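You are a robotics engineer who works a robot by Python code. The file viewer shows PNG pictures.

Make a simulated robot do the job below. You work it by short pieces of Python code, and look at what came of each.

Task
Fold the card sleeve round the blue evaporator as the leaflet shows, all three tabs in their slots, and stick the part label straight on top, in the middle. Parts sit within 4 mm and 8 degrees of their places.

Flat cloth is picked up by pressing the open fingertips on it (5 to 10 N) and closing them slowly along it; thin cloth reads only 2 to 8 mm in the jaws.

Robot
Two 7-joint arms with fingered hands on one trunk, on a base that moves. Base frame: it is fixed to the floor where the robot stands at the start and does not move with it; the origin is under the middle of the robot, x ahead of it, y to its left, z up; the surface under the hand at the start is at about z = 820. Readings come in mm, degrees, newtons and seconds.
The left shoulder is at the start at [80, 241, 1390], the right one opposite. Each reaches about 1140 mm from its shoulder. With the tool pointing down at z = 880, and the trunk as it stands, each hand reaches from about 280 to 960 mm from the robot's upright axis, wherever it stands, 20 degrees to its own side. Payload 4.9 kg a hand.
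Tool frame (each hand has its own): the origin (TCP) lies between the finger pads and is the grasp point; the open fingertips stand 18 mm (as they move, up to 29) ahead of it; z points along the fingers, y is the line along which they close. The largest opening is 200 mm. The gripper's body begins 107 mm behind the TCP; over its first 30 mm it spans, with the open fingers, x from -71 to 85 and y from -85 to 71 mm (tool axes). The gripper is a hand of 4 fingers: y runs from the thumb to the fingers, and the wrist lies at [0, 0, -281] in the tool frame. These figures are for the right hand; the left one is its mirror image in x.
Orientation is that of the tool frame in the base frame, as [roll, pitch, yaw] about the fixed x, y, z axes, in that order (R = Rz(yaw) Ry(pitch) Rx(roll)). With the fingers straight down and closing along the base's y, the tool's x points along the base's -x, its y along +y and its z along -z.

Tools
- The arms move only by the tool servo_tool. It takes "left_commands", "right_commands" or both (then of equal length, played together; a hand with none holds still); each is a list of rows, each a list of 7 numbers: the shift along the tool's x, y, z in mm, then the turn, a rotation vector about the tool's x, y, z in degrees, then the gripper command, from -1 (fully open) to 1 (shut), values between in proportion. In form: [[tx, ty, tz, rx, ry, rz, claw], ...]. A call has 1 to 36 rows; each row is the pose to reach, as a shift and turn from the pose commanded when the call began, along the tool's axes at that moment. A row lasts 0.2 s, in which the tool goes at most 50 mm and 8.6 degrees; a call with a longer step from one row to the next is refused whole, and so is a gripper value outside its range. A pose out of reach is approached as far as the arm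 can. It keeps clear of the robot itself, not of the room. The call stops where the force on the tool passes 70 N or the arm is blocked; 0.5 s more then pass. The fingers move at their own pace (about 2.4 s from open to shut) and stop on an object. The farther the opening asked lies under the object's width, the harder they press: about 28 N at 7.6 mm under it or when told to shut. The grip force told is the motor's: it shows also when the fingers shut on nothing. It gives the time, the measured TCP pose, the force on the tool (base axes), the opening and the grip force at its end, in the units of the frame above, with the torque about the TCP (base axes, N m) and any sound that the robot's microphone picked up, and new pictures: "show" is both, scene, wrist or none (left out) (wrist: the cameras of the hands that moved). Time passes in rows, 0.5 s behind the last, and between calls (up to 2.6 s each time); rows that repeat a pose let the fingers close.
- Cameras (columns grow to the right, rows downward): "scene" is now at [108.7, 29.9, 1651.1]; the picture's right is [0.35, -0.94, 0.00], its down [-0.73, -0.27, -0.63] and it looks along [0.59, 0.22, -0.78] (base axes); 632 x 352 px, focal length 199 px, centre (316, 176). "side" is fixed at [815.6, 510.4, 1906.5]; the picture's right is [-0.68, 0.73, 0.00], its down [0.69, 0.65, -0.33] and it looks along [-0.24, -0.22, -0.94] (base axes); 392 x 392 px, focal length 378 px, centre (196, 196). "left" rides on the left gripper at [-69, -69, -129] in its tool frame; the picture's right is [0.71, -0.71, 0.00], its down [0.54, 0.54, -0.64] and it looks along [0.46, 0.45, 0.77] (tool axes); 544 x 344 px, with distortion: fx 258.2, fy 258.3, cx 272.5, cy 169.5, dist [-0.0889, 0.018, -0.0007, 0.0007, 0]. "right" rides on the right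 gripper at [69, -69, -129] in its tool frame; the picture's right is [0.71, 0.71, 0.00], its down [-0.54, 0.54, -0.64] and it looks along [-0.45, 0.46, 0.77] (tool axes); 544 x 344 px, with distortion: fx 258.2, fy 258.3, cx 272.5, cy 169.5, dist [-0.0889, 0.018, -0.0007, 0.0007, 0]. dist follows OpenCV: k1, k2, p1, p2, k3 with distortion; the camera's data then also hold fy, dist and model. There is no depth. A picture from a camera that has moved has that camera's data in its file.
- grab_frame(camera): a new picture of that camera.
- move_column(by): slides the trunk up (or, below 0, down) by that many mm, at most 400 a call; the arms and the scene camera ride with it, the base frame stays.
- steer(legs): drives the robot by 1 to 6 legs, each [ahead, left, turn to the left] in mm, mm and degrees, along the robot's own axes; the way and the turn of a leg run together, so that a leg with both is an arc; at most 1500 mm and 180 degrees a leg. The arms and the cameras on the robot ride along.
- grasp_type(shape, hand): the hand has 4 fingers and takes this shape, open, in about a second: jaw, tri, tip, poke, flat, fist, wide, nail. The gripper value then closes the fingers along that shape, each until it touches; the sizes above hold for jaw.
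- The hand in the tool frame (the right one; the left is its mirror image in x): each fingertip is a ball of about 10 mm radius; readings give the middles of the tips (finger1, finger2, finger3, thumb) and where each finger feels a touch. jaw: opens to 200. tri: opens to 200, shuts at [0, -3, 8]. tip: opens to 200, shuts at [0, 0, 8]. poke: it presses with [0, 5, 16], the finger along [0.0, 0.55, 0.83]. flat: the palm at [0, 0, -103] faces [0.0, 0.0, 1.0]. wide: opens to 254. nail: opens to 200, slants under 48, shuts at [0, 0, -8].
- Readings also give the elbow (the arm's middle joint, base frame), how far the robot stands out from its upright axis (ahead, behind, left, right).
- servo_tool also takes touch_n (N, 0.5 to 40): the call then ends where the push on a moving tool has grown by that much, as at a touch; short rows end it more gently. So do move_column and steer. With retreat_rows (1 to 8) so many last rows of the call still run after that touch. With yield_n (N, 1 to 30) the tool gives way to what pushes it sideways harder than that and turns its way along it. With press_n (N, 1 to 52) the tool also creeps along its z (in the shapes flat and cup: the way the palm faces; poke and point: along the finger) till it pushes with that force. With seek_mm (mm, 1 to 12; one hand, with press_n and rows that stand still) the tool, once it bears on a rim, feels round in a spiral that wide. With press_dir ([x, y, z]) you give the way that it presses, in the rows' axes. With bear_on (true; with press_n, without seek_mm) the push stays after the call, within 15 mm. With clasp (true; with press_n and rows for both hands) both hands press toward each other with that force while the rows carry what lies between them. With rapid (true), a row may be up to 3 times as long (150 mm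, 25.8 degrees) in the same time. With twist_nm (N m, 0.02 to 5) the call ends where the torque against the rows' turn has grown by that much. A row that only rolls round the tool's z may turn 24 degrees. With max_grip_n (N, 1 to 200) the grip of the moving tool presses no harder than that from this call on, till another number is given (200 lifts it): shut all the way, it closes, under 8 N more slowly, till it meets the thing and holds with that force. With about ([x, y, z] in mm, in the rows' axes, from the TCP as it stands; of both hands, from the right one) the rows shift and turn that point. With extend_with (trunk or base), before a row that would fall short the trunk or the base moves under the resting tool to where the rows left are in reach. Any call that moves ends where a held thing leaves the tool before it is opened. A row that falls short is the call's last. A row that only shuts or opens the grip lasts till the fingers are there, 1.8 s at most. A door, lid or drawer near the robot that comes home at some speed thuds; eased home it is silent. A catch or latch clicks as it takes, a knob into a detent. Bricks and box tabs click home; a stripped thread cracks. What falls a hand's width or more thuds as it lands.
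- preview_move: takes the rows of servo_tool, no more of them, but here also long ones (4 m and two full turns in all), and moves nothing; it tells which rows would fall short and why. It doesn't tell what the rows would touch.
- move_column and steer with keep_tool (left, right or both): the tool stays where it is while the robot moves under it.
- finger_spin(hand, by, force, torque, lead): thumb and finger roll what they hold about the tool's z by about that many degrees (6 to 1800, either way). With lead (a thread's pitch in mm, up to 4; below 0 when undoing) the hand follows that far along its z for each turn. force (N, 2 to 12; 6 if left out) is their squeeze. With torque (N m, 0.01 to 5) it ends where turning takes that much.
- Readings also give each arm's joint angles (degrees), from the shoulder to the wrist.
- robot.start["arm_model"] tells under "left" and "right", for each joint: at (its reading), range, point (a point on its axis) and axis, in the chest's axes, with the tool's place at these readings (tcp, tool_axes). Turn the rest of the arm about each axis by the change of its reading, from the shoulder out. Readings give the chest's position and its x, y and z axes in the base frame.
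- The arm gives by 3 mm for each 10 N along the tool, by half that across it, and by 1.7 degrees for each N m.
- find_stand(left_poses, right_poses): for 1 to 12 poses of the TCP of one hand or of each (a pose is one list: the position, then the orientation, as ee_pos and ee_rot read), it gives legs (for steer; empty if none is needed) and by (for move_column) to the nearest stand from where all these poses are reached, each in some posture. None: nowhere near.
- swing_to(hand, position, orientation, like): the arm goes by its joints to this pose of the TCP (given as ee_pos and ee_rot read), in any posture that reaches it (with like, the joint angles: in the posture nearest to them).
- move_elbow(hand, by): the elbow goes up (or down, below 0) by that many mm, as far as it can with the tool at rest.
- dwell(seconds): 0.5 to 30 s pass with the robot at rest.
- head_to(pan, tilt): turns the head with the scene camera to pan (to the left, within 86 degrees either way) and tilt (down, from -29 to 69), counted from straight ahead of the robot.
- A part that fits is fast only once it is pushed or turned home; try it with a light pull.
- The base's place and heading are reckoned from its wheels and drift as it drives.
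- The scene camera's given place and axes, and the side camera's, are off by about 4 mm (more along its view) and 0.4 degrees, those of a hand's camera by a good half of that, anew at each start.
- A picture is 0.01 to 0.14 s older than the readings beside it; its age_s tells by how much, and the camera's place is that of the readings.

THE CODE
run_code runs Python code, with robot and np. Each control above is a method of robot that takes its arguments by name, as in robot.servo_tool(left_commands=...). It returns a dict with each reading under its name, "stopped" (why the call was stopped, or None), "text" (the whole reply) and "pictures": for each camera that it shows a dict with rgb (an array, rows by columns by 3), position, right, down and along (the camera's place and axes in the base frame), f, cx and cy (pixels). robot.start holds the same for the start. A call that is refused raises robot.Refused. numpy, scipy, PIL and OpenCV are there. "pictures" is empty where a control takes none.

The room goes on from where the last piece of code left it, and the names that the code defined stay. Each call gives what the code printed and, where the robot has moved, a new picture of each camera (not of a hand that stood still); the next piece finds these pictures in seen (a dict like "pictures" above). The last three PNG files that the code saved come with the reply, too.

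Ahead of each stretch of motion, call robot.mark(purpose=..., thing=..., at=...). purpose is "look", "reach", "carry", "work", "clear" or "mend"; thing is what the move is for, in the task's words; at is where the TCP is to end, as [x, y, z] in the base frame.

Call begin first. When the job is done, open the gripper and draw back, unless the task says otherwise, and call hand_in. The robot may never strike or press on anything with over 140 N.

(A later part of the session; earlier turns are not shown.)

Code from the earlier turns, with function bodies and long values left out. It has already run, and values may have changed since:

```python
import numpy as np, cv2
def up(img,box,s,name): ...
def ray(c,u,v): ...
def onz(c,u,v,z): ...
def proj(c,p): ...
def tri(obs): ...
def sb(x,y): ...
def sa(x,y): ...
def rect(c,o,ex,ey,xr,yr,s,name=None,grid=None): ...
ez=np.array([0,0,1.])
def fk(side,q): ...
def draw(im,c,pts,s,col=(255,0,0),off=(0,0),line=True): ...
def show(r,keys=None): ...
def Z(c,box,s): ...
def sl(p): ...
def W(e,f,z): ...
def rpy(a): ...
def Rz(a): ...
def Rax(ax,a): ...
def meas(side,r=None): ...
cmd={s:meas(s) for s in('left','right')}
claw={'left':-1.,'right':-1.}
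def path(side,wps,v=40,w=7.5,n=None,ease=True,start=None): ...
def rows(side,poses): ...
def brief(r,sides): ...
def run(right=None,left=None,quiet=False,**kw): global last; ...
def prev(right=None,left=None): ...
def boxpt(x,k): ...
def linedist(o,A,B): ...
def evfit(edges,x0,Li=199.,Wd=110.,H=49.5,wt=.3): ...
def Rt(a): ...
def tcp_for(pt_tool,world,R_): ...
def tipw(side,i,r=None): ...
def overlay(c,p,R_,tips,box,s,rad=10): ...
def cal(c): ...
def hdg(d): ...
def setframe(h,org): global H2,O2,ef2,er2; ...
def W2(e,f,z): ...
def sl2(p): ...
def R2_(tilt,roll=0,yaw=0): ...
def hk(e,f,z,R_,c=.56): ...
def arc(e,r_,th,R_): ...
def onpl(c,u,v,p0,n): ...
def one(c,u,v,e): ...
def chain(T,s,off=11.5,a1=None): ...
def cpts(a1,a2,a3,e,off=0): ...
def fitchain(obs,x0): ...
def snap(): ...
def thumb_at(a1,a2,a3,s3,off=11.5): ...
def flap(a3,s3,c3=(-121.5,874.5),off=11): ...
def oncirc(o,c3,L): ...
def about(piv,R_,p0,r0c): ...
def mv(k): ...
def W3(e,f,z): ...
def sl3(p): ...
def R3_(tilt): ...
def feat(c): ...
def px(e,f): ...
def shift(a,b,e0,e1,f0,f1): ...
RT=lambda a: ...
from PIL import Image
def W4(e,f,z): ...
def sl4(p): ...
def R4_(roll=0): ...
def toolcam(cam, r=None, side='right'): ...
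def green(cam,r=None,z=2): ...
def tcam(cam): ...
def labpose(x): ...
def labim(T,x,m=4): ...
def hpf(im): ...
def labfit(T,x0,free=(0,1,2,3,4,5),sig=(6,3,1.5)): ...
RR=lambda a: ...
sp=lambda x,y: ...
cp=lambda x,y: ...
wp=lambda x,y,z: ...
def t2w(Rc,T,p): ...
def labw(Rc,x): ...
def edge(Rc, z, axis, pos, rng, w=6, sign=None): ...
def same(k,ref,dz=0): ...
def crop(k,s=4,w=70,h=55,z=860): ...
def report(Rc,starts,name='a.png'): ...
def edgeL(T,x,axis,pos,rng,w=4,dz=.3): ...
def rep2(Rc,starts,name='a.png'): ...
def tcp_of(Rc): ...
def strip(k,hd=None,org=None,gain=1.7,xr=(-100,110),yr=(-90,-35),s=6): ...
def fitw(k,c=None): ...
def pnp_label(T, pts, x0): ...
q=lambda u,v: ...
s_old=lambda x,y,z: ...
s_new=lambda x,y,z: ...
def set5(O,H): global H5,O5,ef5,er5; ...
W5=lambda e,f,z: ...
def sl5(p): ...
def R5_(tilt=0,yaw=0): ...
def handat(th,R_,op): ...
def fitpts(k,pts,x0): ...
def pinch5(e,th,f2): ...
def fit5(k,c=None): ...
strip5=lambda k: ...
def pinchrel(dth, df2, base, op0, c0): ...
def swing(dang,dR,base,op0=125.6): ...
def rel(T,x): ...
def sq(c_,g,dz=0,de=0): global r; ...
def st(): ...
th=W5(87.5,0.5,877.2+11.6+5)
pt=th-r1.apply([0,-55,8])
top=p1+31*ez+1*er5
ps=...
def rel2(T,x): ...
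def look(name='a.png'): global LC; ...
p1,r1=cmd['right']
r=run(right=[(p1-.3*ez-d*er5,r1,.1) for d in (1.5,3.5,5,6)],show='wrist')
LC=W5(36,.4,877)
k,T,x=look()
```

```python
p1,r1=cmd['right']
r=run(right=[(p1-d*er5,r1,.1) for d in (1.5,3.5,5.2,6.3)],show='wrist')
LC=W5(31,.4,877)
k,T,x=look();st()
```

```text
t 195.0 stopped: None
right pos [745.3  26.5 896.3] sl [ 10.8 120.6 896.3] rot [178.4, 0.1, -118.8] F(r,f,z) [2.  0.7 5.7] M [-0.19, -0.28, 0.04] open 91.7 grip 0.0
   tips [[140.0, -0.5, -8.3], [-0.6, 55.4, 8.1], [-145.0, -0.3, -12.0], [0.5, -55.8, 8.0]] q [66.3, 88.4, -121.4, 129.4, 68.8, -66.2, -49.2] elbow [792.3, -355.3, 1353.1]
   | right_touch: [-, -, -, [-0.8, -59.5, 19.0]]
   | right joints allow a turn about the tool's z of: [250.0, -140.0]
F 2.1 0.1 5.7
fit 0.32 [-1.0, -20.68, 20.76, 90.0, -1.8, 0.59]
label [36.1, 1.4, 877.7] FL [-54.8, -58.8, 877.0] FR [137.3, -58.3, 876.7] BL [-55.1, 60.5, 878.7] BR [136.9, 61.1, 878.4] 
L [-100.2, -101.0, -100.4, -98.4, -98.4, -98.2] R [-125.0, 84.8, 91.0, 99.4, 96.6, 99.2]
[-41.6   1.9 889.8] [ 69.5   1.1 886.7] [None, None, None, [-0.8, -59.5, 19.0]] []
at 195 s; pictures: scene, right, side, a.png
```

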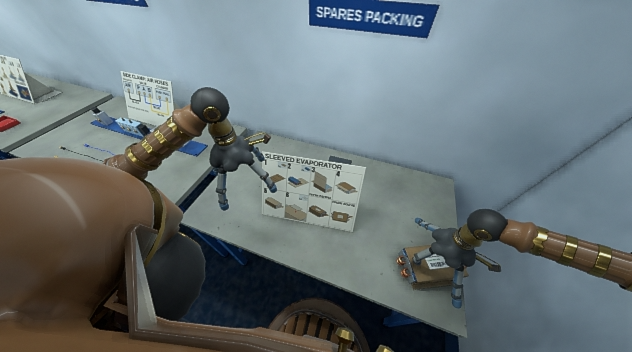

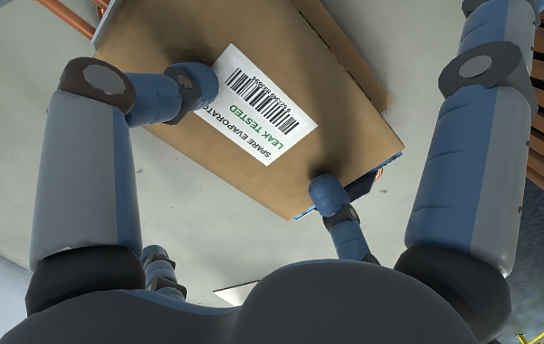

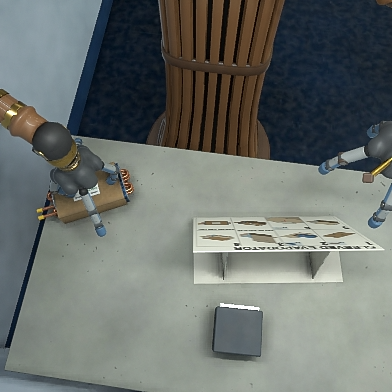

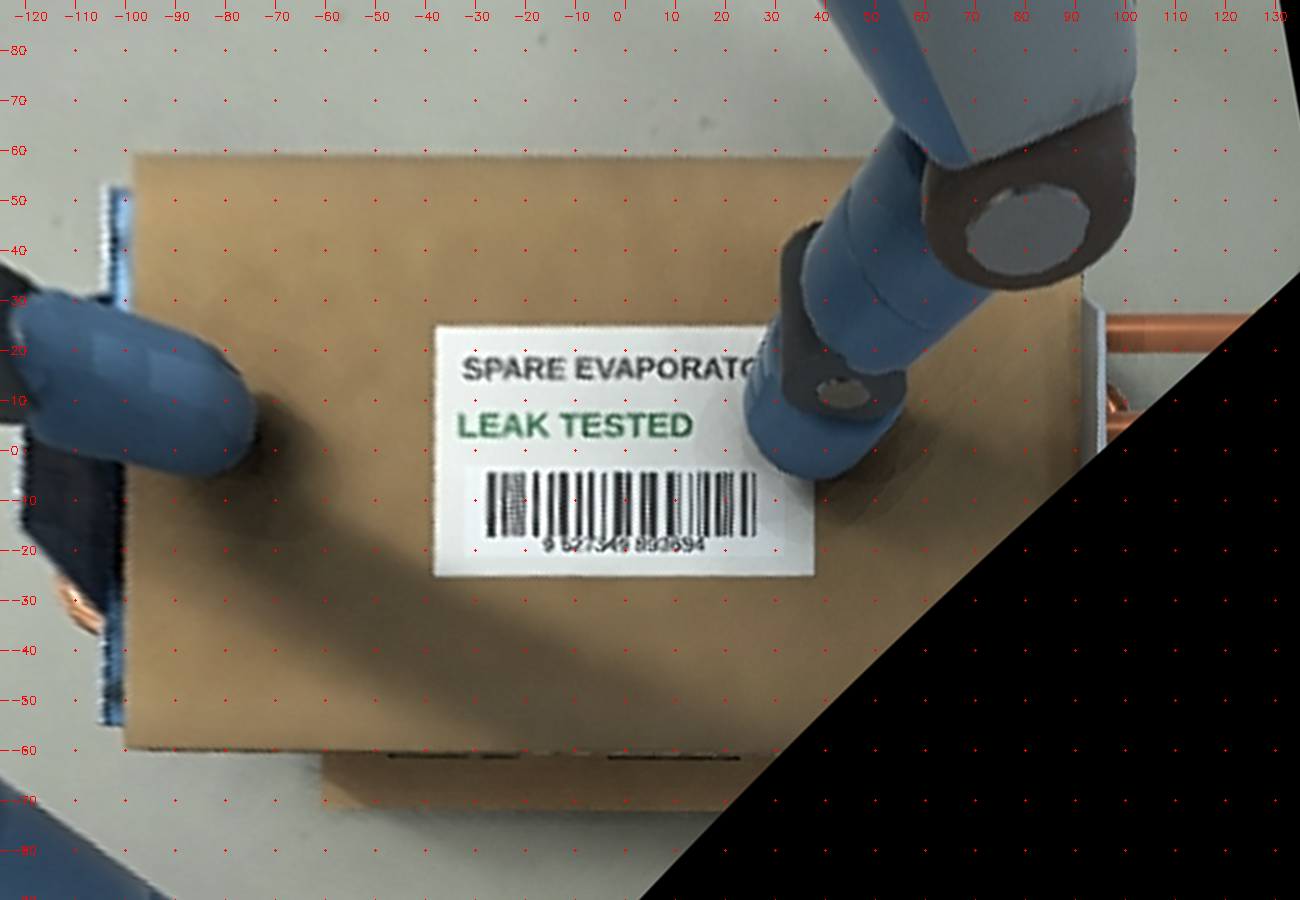

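```python
p1,r1=cmd['right']
r=run(right=[(p1-d*er5+u*ez,r1,.1) for d,u in ((1,.3),(2,.6))],show='wrist')
LC=W5(33,.4,877)
k,T,x=look();st()
```

```text
t 195.9 stopped: None
right pos [743.4  27.  898. ] sl [  9.2 119.6 898. ] rot [178.0, -0.1, -118.9] F(r,f,z) [0.4 0.1 3.3] M [-0.09, -0.15, 0.0] open 89.0 grip 0.2
   tips [[140.0, -0.5, -8.3], [-0.6, 55.4, 8.1], [-145.0, -0.3, -12.0], [-0.2, -53.1, 7.7]] q [66.3, 88.3, -121.3, 129.5, 69.1, -66.2, -49.2] elbow [793.6, -355.6, 1351.7]
   | right_touch: [-, -, -, [-1.6, -56.3, 19.2]]
   | right joints allow a turn about the tool's z of: [250.0, -140.0]
F 0.4 -0.0 3.3
fit 0.36 [-0.9, -17.97, 21.29, 89.92, -2.13, 0.82]
label [29.4, 0.2, 875.7] FL [-61.4, -60.1, 875.1] FR [130.6, -59.4, 874.8] BL [-61.8, 59.3, 876.6] BR [130.2, 60.0, 876.3] 
L [-94.8, -95.6, -95.0, -93.0, -93.0, -92.8] R [80.0, 87.6, 96.6, 104.6, 96.8, 99.6]
[-43.6   1.5 891.8] [ 64.9   1.2 888.5] [None, None, None, [-1.6, -56.3, 19.2]] []
at 196 s; pictures: scene, side, a.png
```

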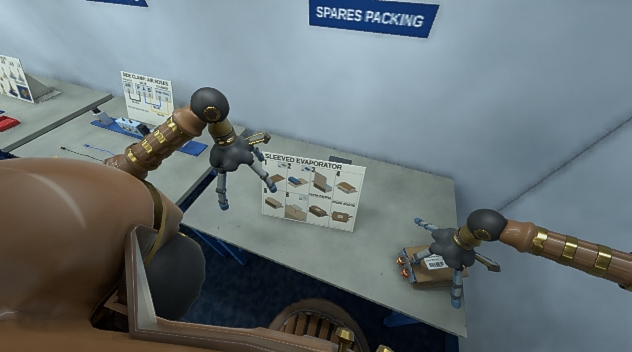

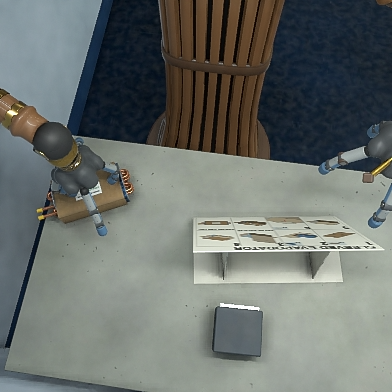

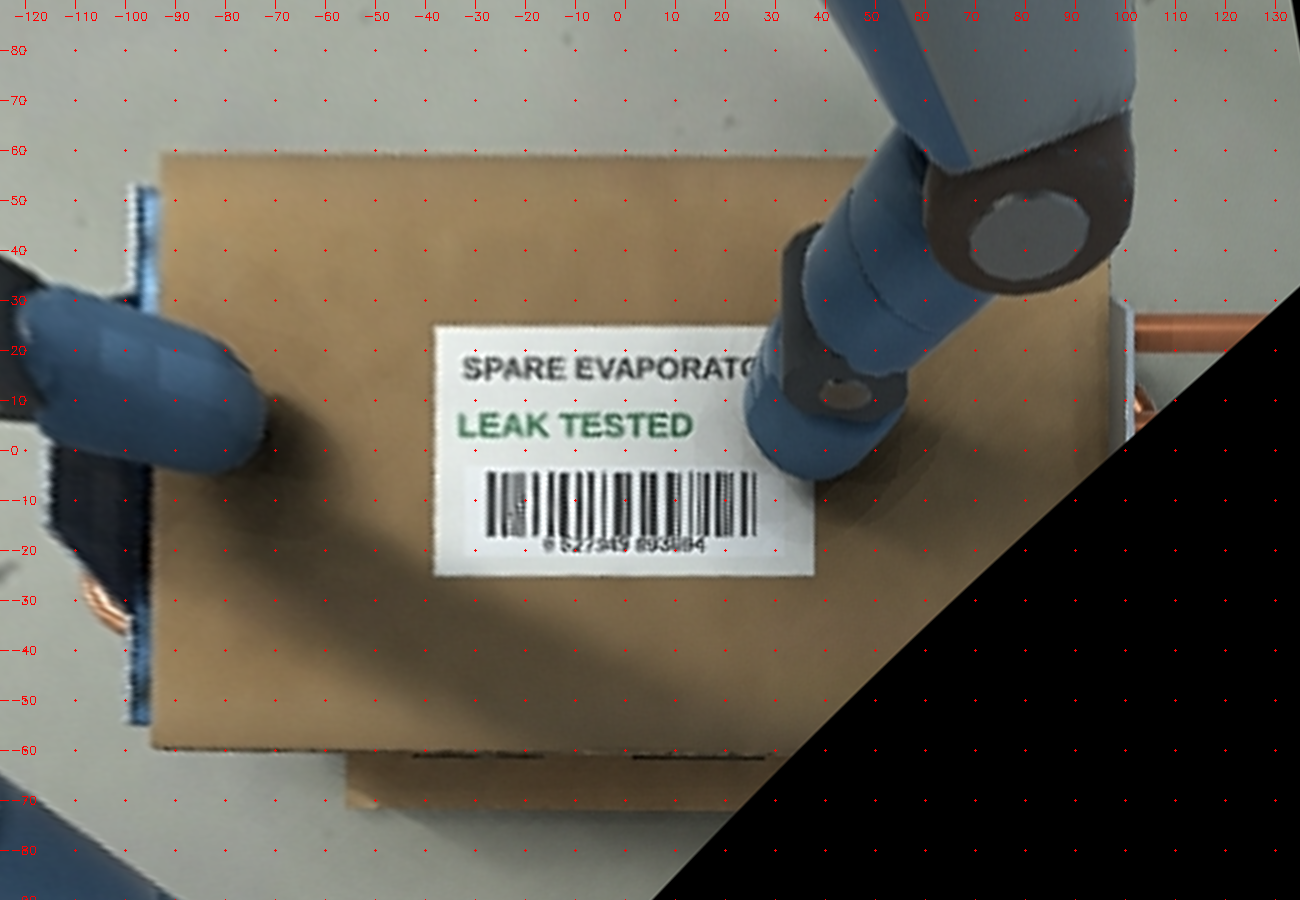

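```python
p1,r1=cmd['right'];print(sl5(p1))
rl=Rax(ef5,-1.7)*r1
print('level check',rl.apply([0,0,1]).round(3)*1000)
pt=W5(30.5,0.3,930)
robot.mark(purpose='reach',thing='part label',at=[float(v) for v in pt])
r=run(right=[(p1+2*er5+2*ez,r1,.1),(p1+3*er5+12*ez,r1,.1),(p1+9*er5+26*ez,rl,.1),(pt,rl,.1)],show='wrist')
LC=W5(30,.4,877)
k,T,x=look();st()
r=robot.grasp_type(shape='jaw',hand='right');last=r;claw['right']=-1;brief(r,['right'])
```

```text
[ 12.6   0.4 897. ]
level check [  -11.     2. -1000.]
t 197.3 stopped: None
right pos [757.8  18.3 931. ] sl [ 25.4 123.9 931. ] rot [179.3, 0.3, -118.8] F(r,f,z) [ 0.2 -0.1  0.4] M [0.02, -0.02, 0.04] open 90.8 grip 0.0
   tips [[140.0, -0.5, -8.3], [-0.6, 55.4, 8.1], [-145.0, -0.3, -12.0], [0.0, -55.2, 7.2]] q [67.9, 91.5, -118.4, 131.1, 71.9, -67.2, -50.5] elbow [789.8, -365.3, 1377.4]
   | right joints allow a turn about the tool's z of: [240.0, -130.0]
F 0.2 -0.1 0.4
fit 0.39 [0.1, -0.94, 53.84, 89.95, -0.86, -0.06]
label [29.6, 2.0, 877.9] FL [-61.3, -58.2, 877.3] FR [130.7, -57.8, 876.5] BL [-61.5, 61.2, 879.2] BR [130.5, 61.6, 878.4] 
L [-94.6, -95.4, -95.2, -93.0, -92.8, -92.8] R [89.4, 96.6, 108.6, 110.0, 96.8, 101.8]
[-26.6   0.8 923.6] [ 84.    0.5 923.1] None []
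t 198.2 stopped: None
right pos [757.6  18.4 930.9] sl [ 25.2 123.8 930.9] rot [179.3, 0.2, -118.8] F(r,f,z) [ 0.4 -0.1  0.4] M [-0.04, 0.02, 0.0] open 190.0 grip 0.0
   tips [[113.8, -0.1, 8.0], [0.6, 109.0, 8.5], [-113.9, 0.3, 7.7], [-0.3, -107.4, 8.3]] q [67.9, 91.5, -118.4, 131.1, 71.9, -67.3, -50.5] elbow [789.8, -365.3, 1377.4]
at 198 s; pictures: scene, right, side, a.png
```

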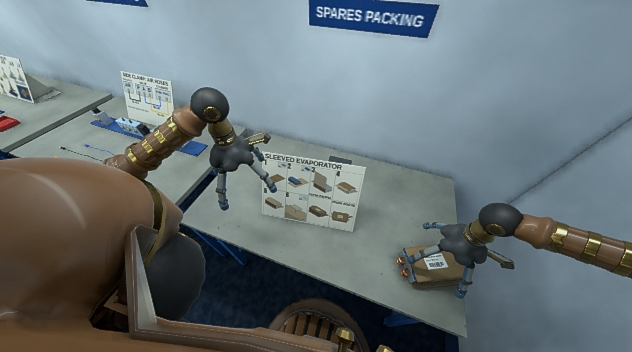

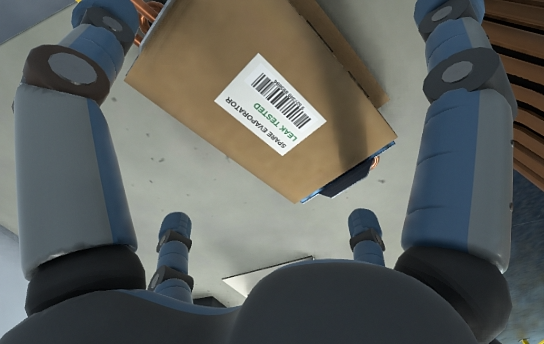

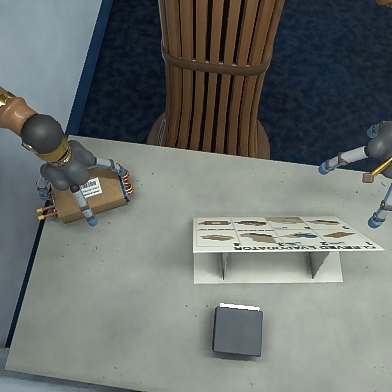

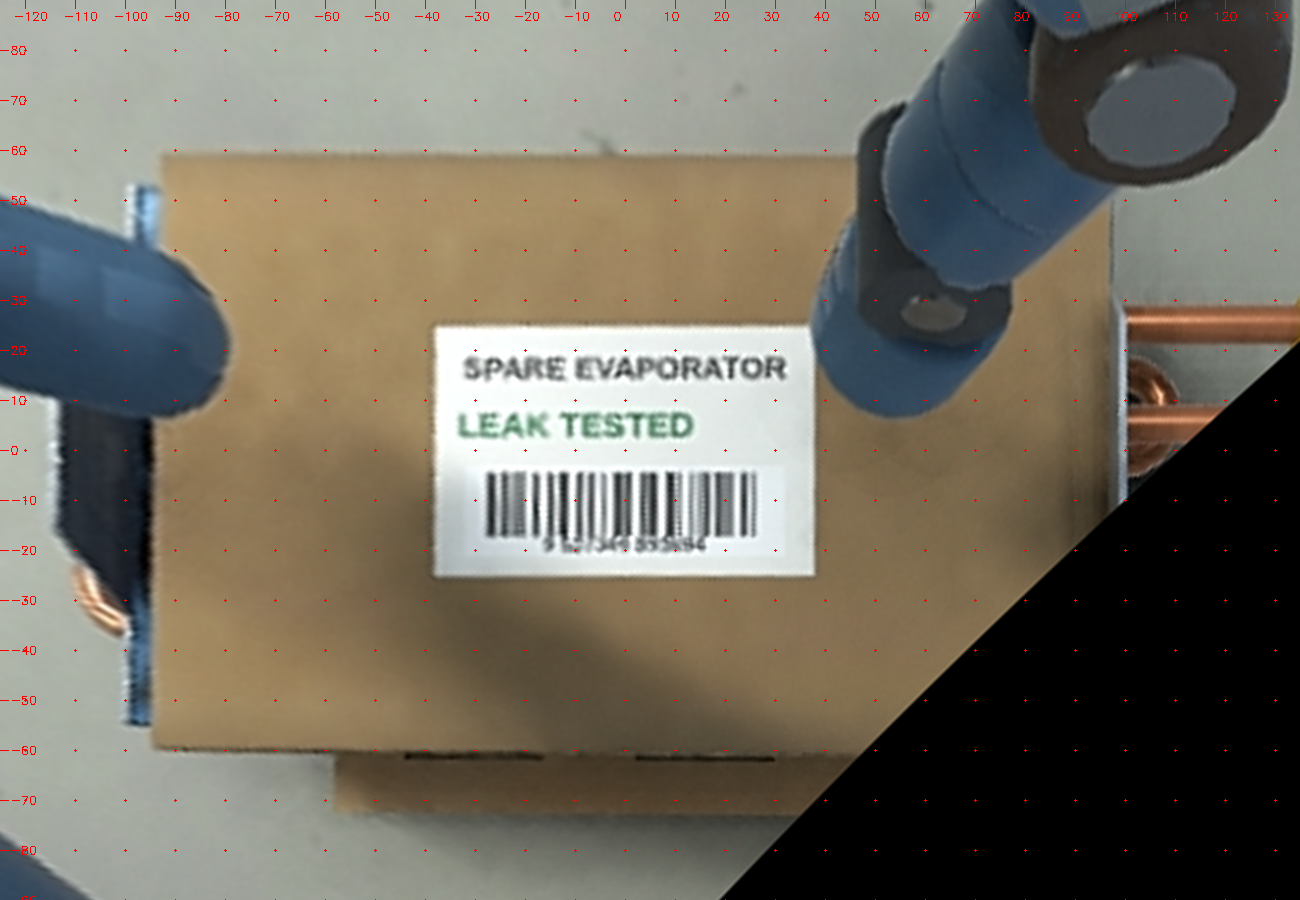

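```python
p1,r1=cmd['right']
rl=Rax(ef5,-.65)*r1
robot.mark(purpose='work',thing='part label',at=[float(v) for v in p1-37*ez])
zs=[0,1,3,6,10,14,18,22,26,28,29]
r=run(right=[(p1-z*ez,rl,min(.84,-1+(i+1)*.2)) for i,z in enumerate(zs)],show='none')
p1,r1=cmd['right']
r=run(right=[(p1-z*ez,r1,.84) for z in (2,4,5.5,7,8.5)],touch_n=2,show='none')
p1,r1=cmd['right']
r=run(right=[(p1,r1,.84)]*8,press_n=14,show='wrist')
st()
Image.fromarray(cv2.resize(r['pictures']['right']['rgb'],None,fx=2,fy=2,interpolation=cv2.INTER_CUBIC)).save('a.png')
```

```text
t 201.7 stopped: None
right pos [758.6  18.7 902.7] sl [ 25.7 124.8 902.7] rot [-179.9, 0.1, -118.8] F(r,f,z) [ 0.2  0.8 -0.1] M [0.01, -0.01, 0.01] open 26.3 grip 3.6
   tips [[21.1, 0.0, 7.4], [0.4, 20.2, 7.9], [-21.5, 0.7, 7.7], [-0.3, -23.8, 7.5]] q [66.8, 89.1, -121.1, 129.2, 68.1, -67.0, -49.5] elbow [793.4, -359.8, 1358.6]
   | right joints allow a turn about the tool's z of: [250.0, -140.0]
t 203.2 stopped: stopped in row 5 (right hand): the force on the tool changed by as much as was asked; the commanded pose now lies on the row's line, as far along as the tool got
right pos [759.5  18.  896.6] sl [ 26.8 124.9 896.6] rot [-179.9, 0.1, -118.8] F(r,f,z) [0.8 0.4 1.3] M [-0.03, -0.03, 0.01] open 16.6 grip 0.0
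   tips [[18.6, 0.0, 7.7], [0.0, 17.5, 8.0], [-17.4, 0.0, 7.9], [-0.1, -17.4, 7.7]] q [66.8, 88.7, -121.5, 128.9, 67.6, -66.8, -49.6] elbow [792.5, -356.1, 1353.9]
   | right_touch: [-, [-1.2, 15.1, 19.6], -, [-0.2, -17.9, 19.6]]
   | right joints allow a turn about the tool's z of: [250.0, -140.0]
   | stopped in row 5 (right hand): the force on the tool changed by as much as was asked; the commanded pose now lies on the row's line, as far along as the tool got
t 205.3 stopped: None
right pos [759.4  18.  896.7] sl [ 26.7 124.9 896.7] rot [-179.7, 0.0, -118.8] F(r,f,z) [ 0.9 -1.5 13.4] M [-0.08, -0.02, 0.04] open 16.1 grip 0.0
   tips [[17.6, 0.1, 8.2], [0.0, 17.5, 8.0], [-18.9, -0.6, 8.3], [-0.1, -17.4, 7.7]] q [66.7, 88.6, -121.5, 128.8, 67.5, -67.0, -49.6] elbow [795.1, -356.2, 1353.6]
   | left_mean force: [-0.07, -0.09, 0.15]
   | right_mean force: [-0.29, -1.35, 12.78]
   | right_touch: [[15.5, 3.0, 19.3], [-0.1, 15.3, 18.8], [-15.7, 5.1, 18.8], [-0.6, -18.8, 19.2]]
   | right joints allow a turn about the tool's z of: [250.0, -140.0]
[ 13.    0.8 888.6] [ 47.9   0.9 889.1] [[15.5, 3.0, 19.3], [-0.1, 15.3, 18.8], [-15.7, 5.1, 18.8], [-0.6, -18.8, 19.2]] []
at 205 s; pictures: scene, right, side, a.png
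```

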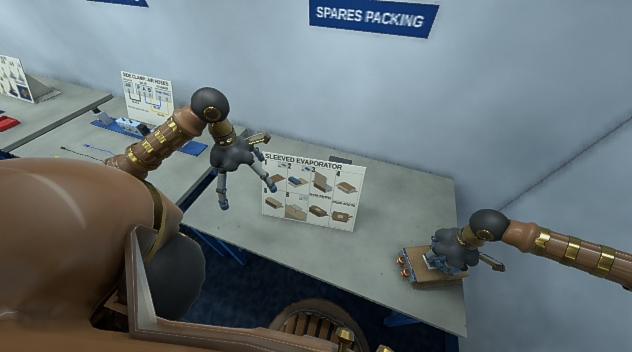

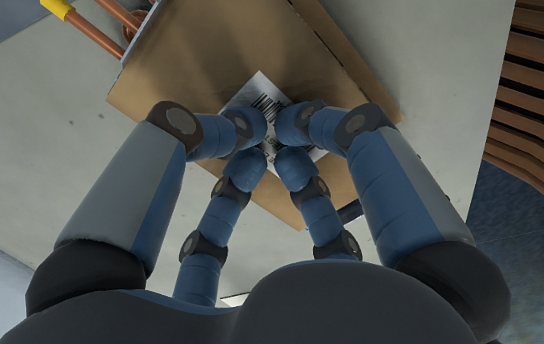

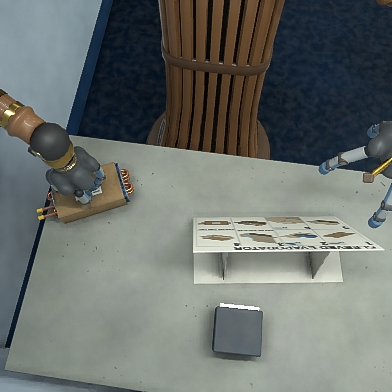

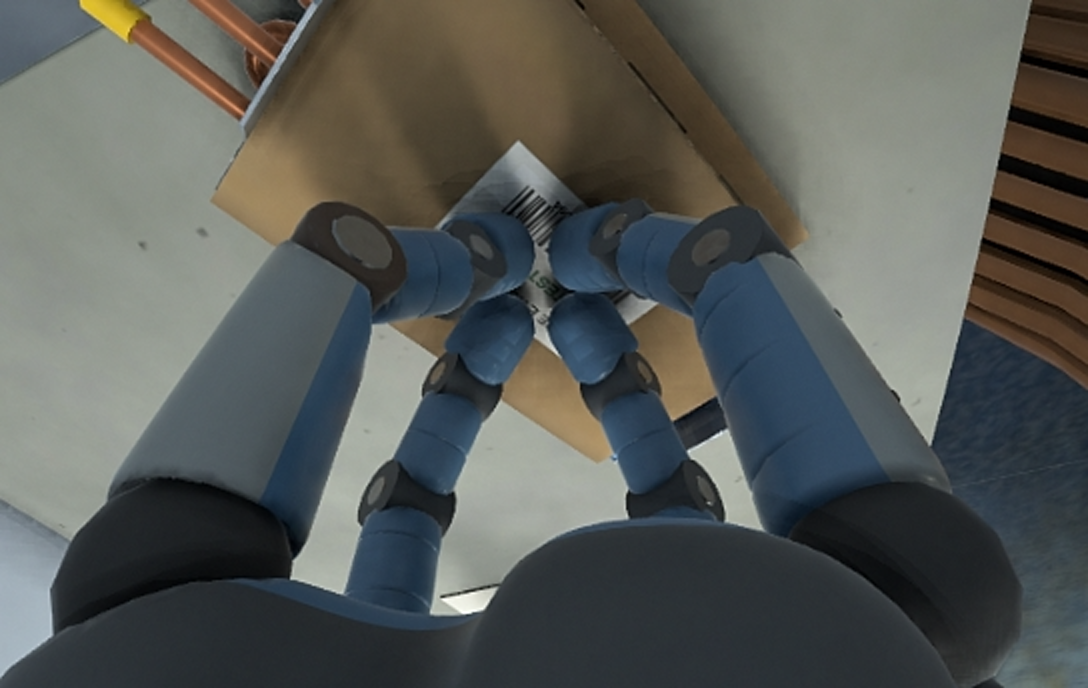

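```python
p1,r1=cmd['right'];print(sl5(p1))
rt=Rax(ef5,2.0)*r1
robot.mark(purpose='work',thing='part label',at=[float(v) for v in p1+6*ez])
r=run(right=[(p1+4*ez,r1,.84),(p1+9*ez,r1,.84),(p1+10*ez,rt,.6),(p1+9*ez,rt,.37),(p1+7*ez,rt,.37)],show='wrist')
LC=W5(30,.8,877)
k,T,x=look();st()
```

```text
[ 30.4   0.8 896.7]
t 206.8 stopped: None
right pos [757.7  17.4 900.1] sl [ 26.  123.2 900.1] rot [178.1, 0.1, -118.8] F(r,f,z) [0.6 0.6 0.2] M [0.0, -0.01, -0.02] open 61.1 grip 0.1
   tips [[41.5, -0.1, 7.9], [0.2, 39.9, 7.4], [-40.9, -0.1, 8.5], [-0.1, -40.9, 7.9]] q [68.0, 88.7, -120.9, 128.5, 69.9, -65.8, -52.1] elbow [791.1, -364.6, 1355.1]
   | right joints allow a turn about the tool's z of: [250.0, -130.0]
F 0.8 0.4 0.2
fit 0.38 [-0.04, 0.2, 23.37, 89.91, -1.83, 0.96]
label [30.3, 0.1, 876.8] FL [-60.7, -60.0, 876.2] FR [131.3, -59.7, 875.7] BL [-60.8, 59.4, 877.9] BR [131.2, 59.7, 877.5] 
L [-95.8, -84.0, -80.2, -92.6, -92.6, -92.6] R [95.8, 96.6, 98.2, 108.0, 102.0, 102.8]
[-10.9  -0.8 894. ] [ 69.9  -0.3 890.8] None []
at 207 s; pictures: scene, right, side, a.png
```

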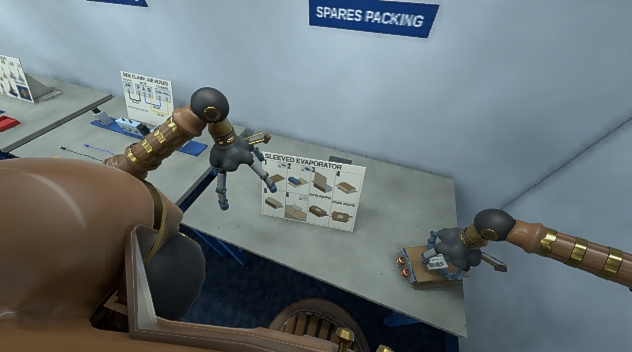

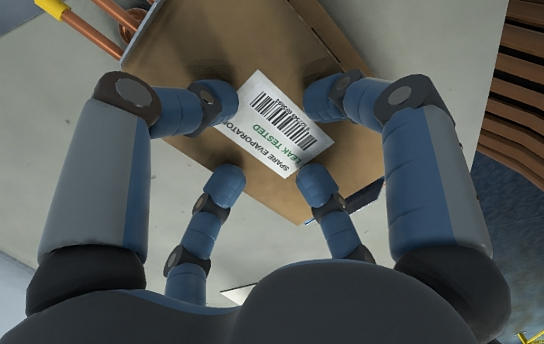

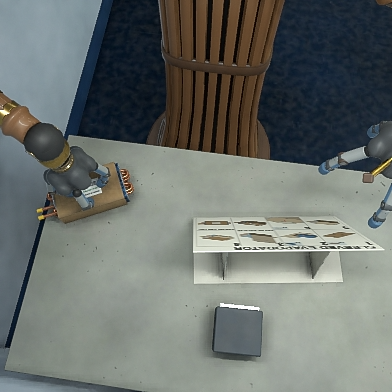

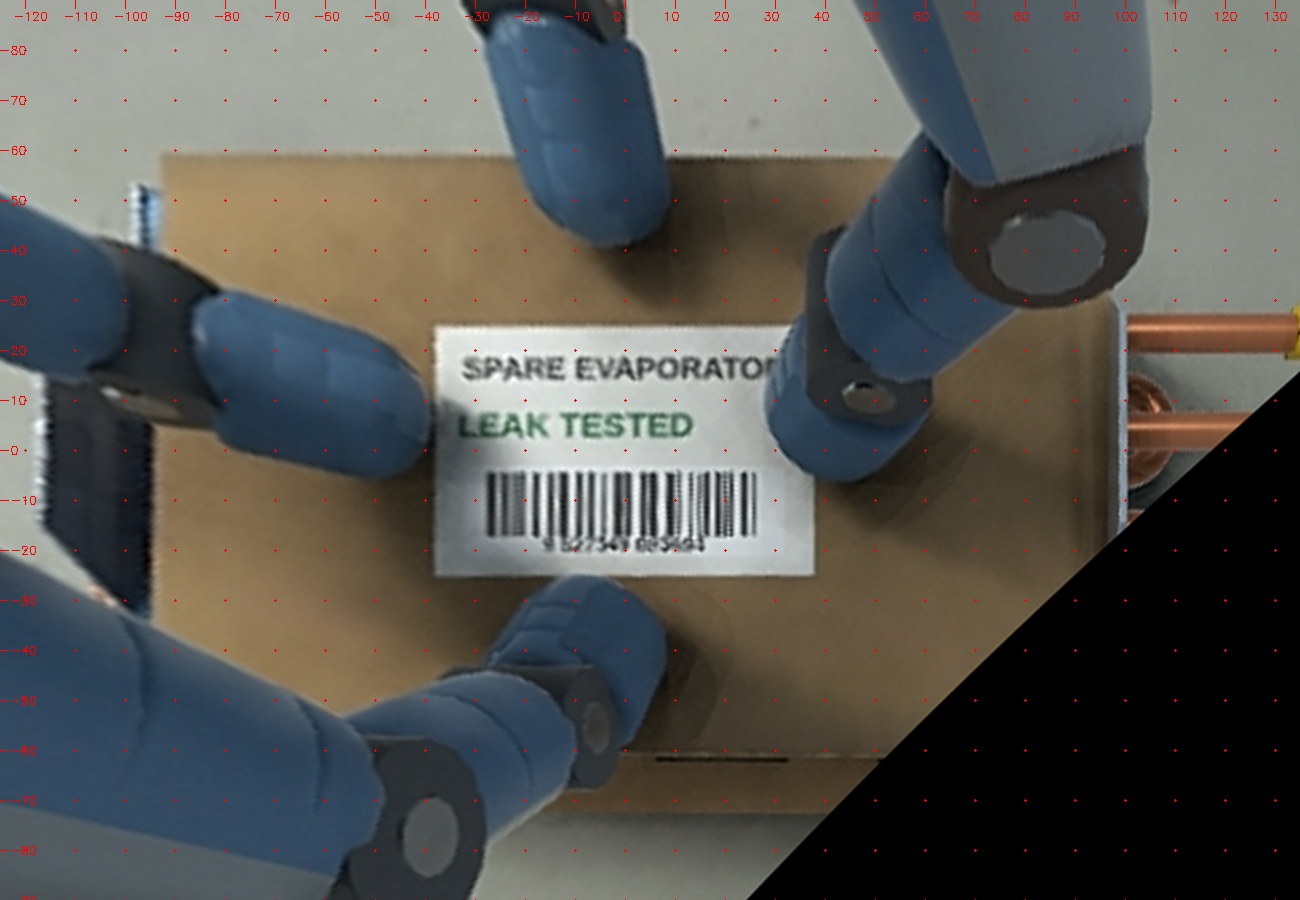

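```python
p1,r1=cmd['right']
robot.mark(purpose='work',thing='part label',at=[float(v) for v in p1-3.3*ez-9*er5])
r=run(right=[(p1-2.6*ez,r1,.37),(p1-3.3*ez-1*er5,r1,.37)]+[(p1-3.3*ez-d*er5,r1,.37) for d in (3.5,6,8,9.5)],show='wrist')
LC=W5(28,.4,877)
k,T,x=look();st()
```

```text
t 208.4 stopped: None
right pos [752.9  21.1 897.2] sl [ 20.  122.3 897.2] rot [178.8, 0.1, -118.9] F(r,f,z) [3.7 0.2 5. ] M [-0.12, -0.28, -0.03] open 64.4 grip 0.1
   tips [[41.5, -0.1, 7.9], [-0.2, 40.9, 8.0], [-40.9, -0.1, 8.5], [0.7, -42.8, 8.2]] q [67.2, 88.2, -121.2, 129.1, 68.4, -66.5, -50.1] elbow [792.8, -362.7, 1349.6]
   | right_touch: [-, -, -, [0.8, -45.3, 19.1]]
   | right joints allow a turn about the tool's z of: [250.0, -130.0]
F 3.6 -0.9 5.0
fit 0.36 [0.09, -6.77, 20.8, 89.79, -1.29, 0.52]
label [29.1, 2.2, 877.3] FL [-61.7, -58.1, 876.7] FR [130.3, -57.5, 876.3] BL [-62.1, 61.3, 878.3] BR [129.9, 61.9, 877.9] 
L [-99.2, -98.4, -85.8, -92.6, -92.8, -92.6] R [89.0, 96.4, 96.6, 106.2, 98.0, 98.6]
[-17.8   0.6 890.1] [ 65.9  -0.3 888.1] [None, None, None, [0.8, -45.3, 19.1]] []
at 208 s; pictures: scene, right, side, a.png
```

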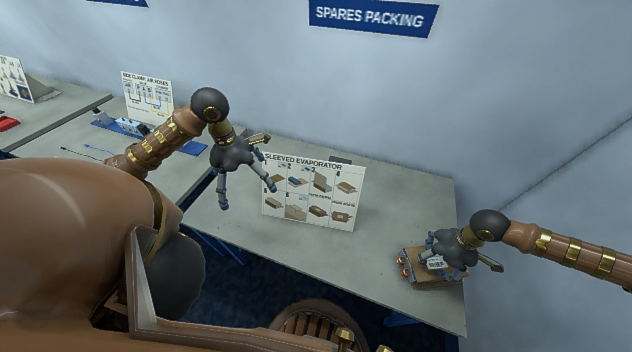

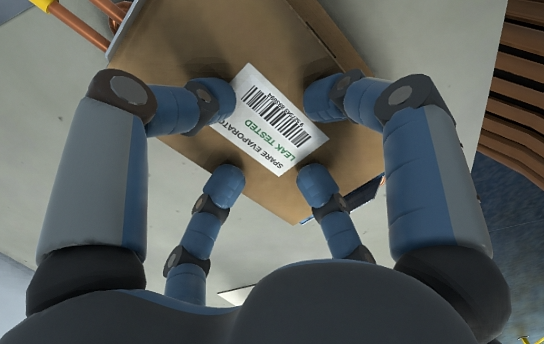

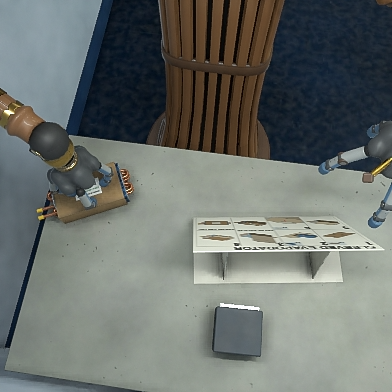

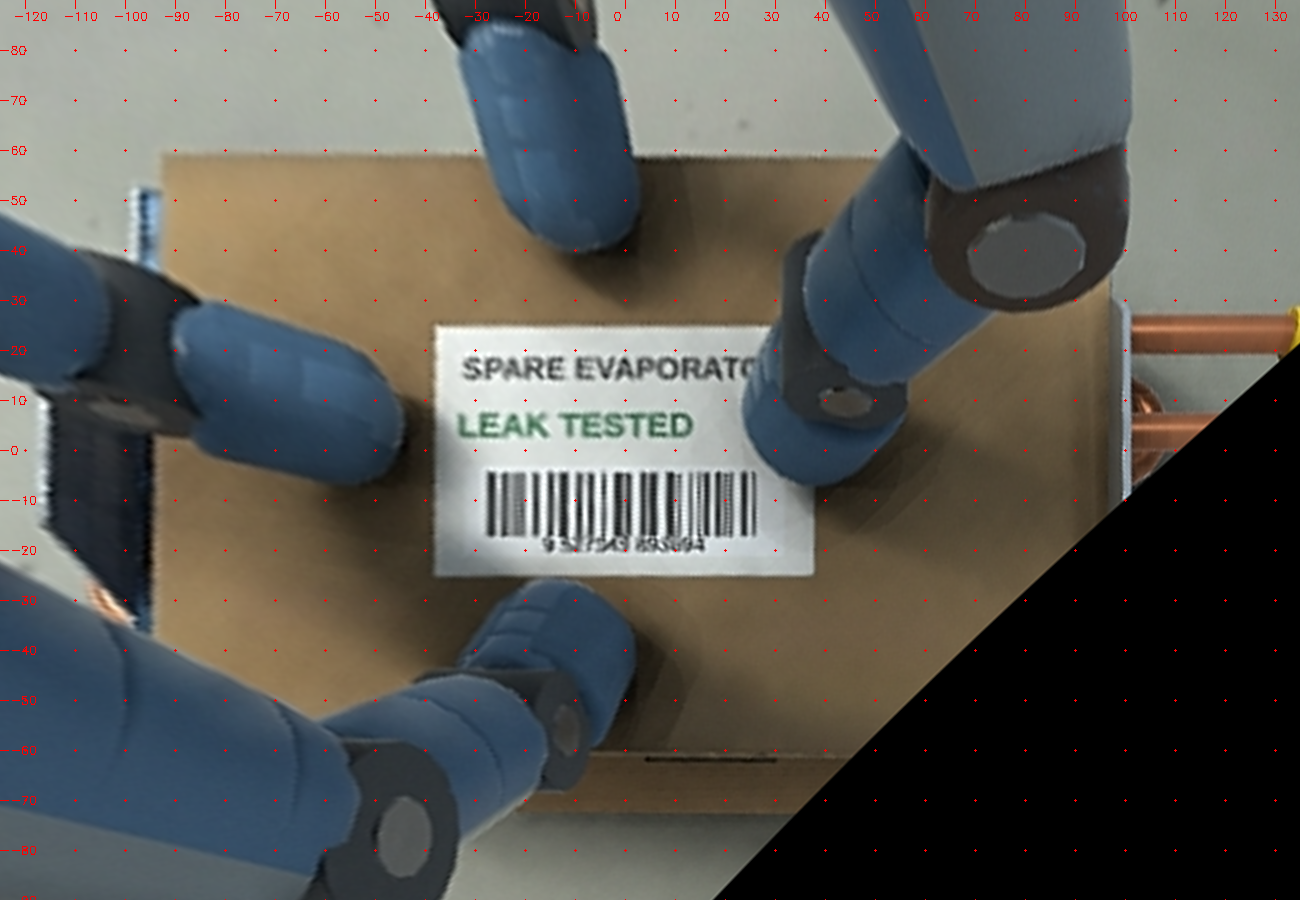

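```python
p1,r1=cmd['right']
r=run(right=[(p1+.2*ez-d*er5,r1,.37) for d in (1.5,3.5,5.5,7,8)],show='wrist')
LC=W5(23,.8,877)
k,T,x=look();st()
```

```text
t 209.9 stopped: None
right pos [745.7  24.2 896.7] sl [ 12.8 119.3 896.7] rot [178.8, 0.1, -118.9] F(r,f,z) [1.6 0.3 4.7] M [-0.07, -0.22, 0.02] open 61.7 grip 0.1
   tips [[41.5, -0.1, 7.9], [-0.2, 40.9, 8.0], [-40.9, -0.1, 8.5], [-0.2, -39.7, 8.0]] q [66.7, 87.8, -121.2, 129.6, 67.9, -67.0, -49.0] elbow [789.9, -356.3, 1349.0]
   | right_touch: [-, -, -, [0.8, -41.2, 18.5]]
   | right joints allow a turn about the tool's z of: [250.0, -140.0]
F 1.6 -0.2 4.7
fit 0.37 [-0.26, -2.93, 20.58, 89.41, -1.46, 0.36]
label [17.6, 0.7, 876.6] FL [-72.7, -60.4, 875.8] FR [119.3, -58.0, 875.5] BL [-74.2, 59.0, 877.6] BR [117.8, 61.4, 877.3] 
L [-99.8, -82.2, -80.2, -92.6, -92.6, -92.6] R [92.6, 96.6, 96.6, 107.0, 99.0, 98.6]
[-25.6  -0.2 889.6] [ 55.   -0.2 887.9] [None, None, None, [0.8, -41.2, 18.5]] []
at 210 s; pictures: scene, right, side, a.png
```

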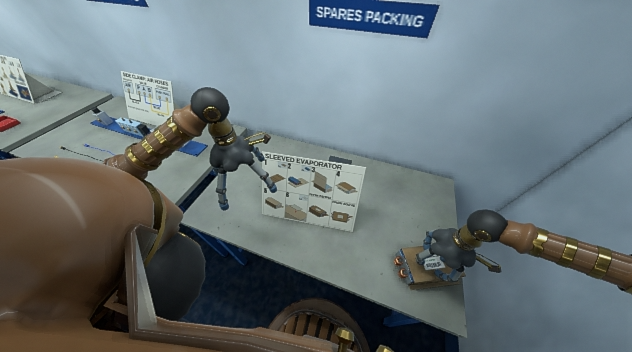

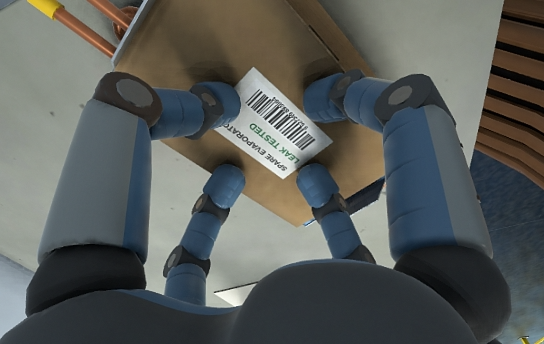

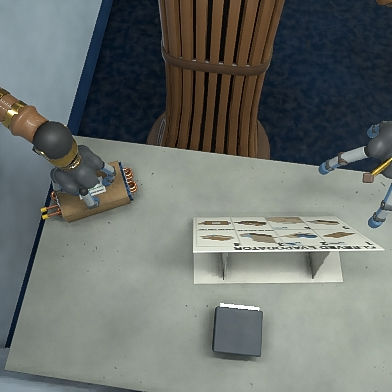

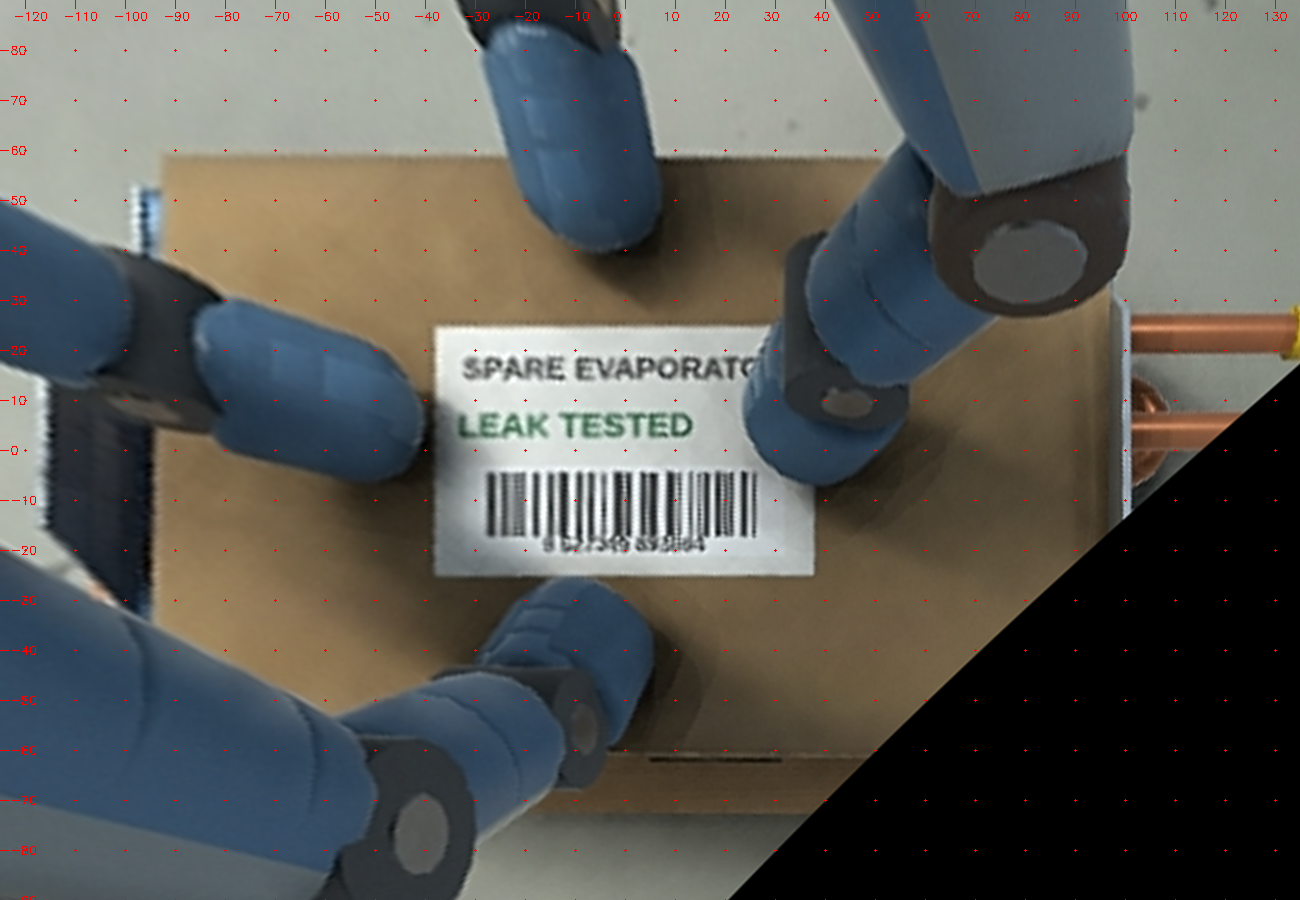

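```python
p1,r1=cmd['right'];print(sl5(p1),sl5(meas('right')[0]))
rn=Rax(ef5,-4.4)*r1
c_=-.36
th=W5(56.5,0.5,888.8+14)
pt=th-rn.apply([0,-78,8]);print(sl5(pt),sl5(pt+rn.apply([0,78,8])))
robot.mark(purpose='mend',thing='blue evaporator',at=[float(v) for v in pt])
top=p1+30*ez
xy=lambda p,z:np.r_[p[:2],z]
ps=[(p1+3*ez+3*er5,r1,.37),(p1+14*ez+3*er5,r1,.37),(top,r1,.2),(xy(.6*p1+.4*pt,top[2]),Rax(ef5,-2)*r1,0),(xy(.2*p1+.8*pt,top[2]),rn,-.2),(xy(pt,top[2]),rn,c_),(xy(pt,top[2]-3),rn,c_),(xy(pt,top[2]-11),rn,c_),(pt,rn,c_)]
print([sl5(p).tolist() for p,_,_ in ps])
r=run(right=ps,max_grip_n=12,show='wrist')
LC=W5(17.6,.7,877)
k,T,x=look();st()
```

```text
[ 12.9   0.8 900.6] [ 15.4  -0.4 896.7]
[-21.8   0.3 907.1] [-99.3   0.2 895.5]
[[15.9, 0.8, 903.6], [15.9, 0.8, 914.6], [12.9, 0.8, 930.6], [-1.0, 0.6, 930.6], [-14.8, 0.4, 930.6], [-21.8, 0.3, 930.6], [-21.8, 0.3, 927.6], [-21.8, 0.3, 919.6], [-21.8, 0.3, 907.1]]
t 212.1 stopped: None
right pos [713.8  43.2 901.1] sl [-23.1 109.6 901.1] rot [-177.7, -0.2, -118.8] F(r,f,z) [-0.9 -0.2 -0.6] M [0.03, -0.03, 0.02] open 136.5 grip 0.1
   tips [[77.4, 0.2, 8.0], [0.1, 76.6, 8.9], [-77.2, -0.1, 8.0], [0.0, -79.2, 7.8]] q [61.6, 86.8, -121.8, 133.6, 63.1, -71.9, -38.8] elbow [809.2, -319.8, 1341.4]
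   | right joints allow a turn about the tool's z of: [240.0, -150.0]
F -0.9 0.1 -0.6
fit 0.32 [-0.93, -39.31, 27.63, 89.22, 1.39, -3.0]
label [19.1, 0.9, 876.9] FL [-71.0, -60.4, 876.7] FR [120.9, -57.6, 875.3] BL [-72.8, 59.0, 878.4] BR [119.2, 61.8, 877.0] 
L [-94.6, -95.2, -94.8, -93.2, -93.2, -92.8] R [-125.0, -125.0, 80.0, 87.6, 97.0, 100.6]
[-97.8   0.5 889.1] [ 57.8   1.  896.5] None []
at 212 s; pictures: scene, right, side, a.png
```

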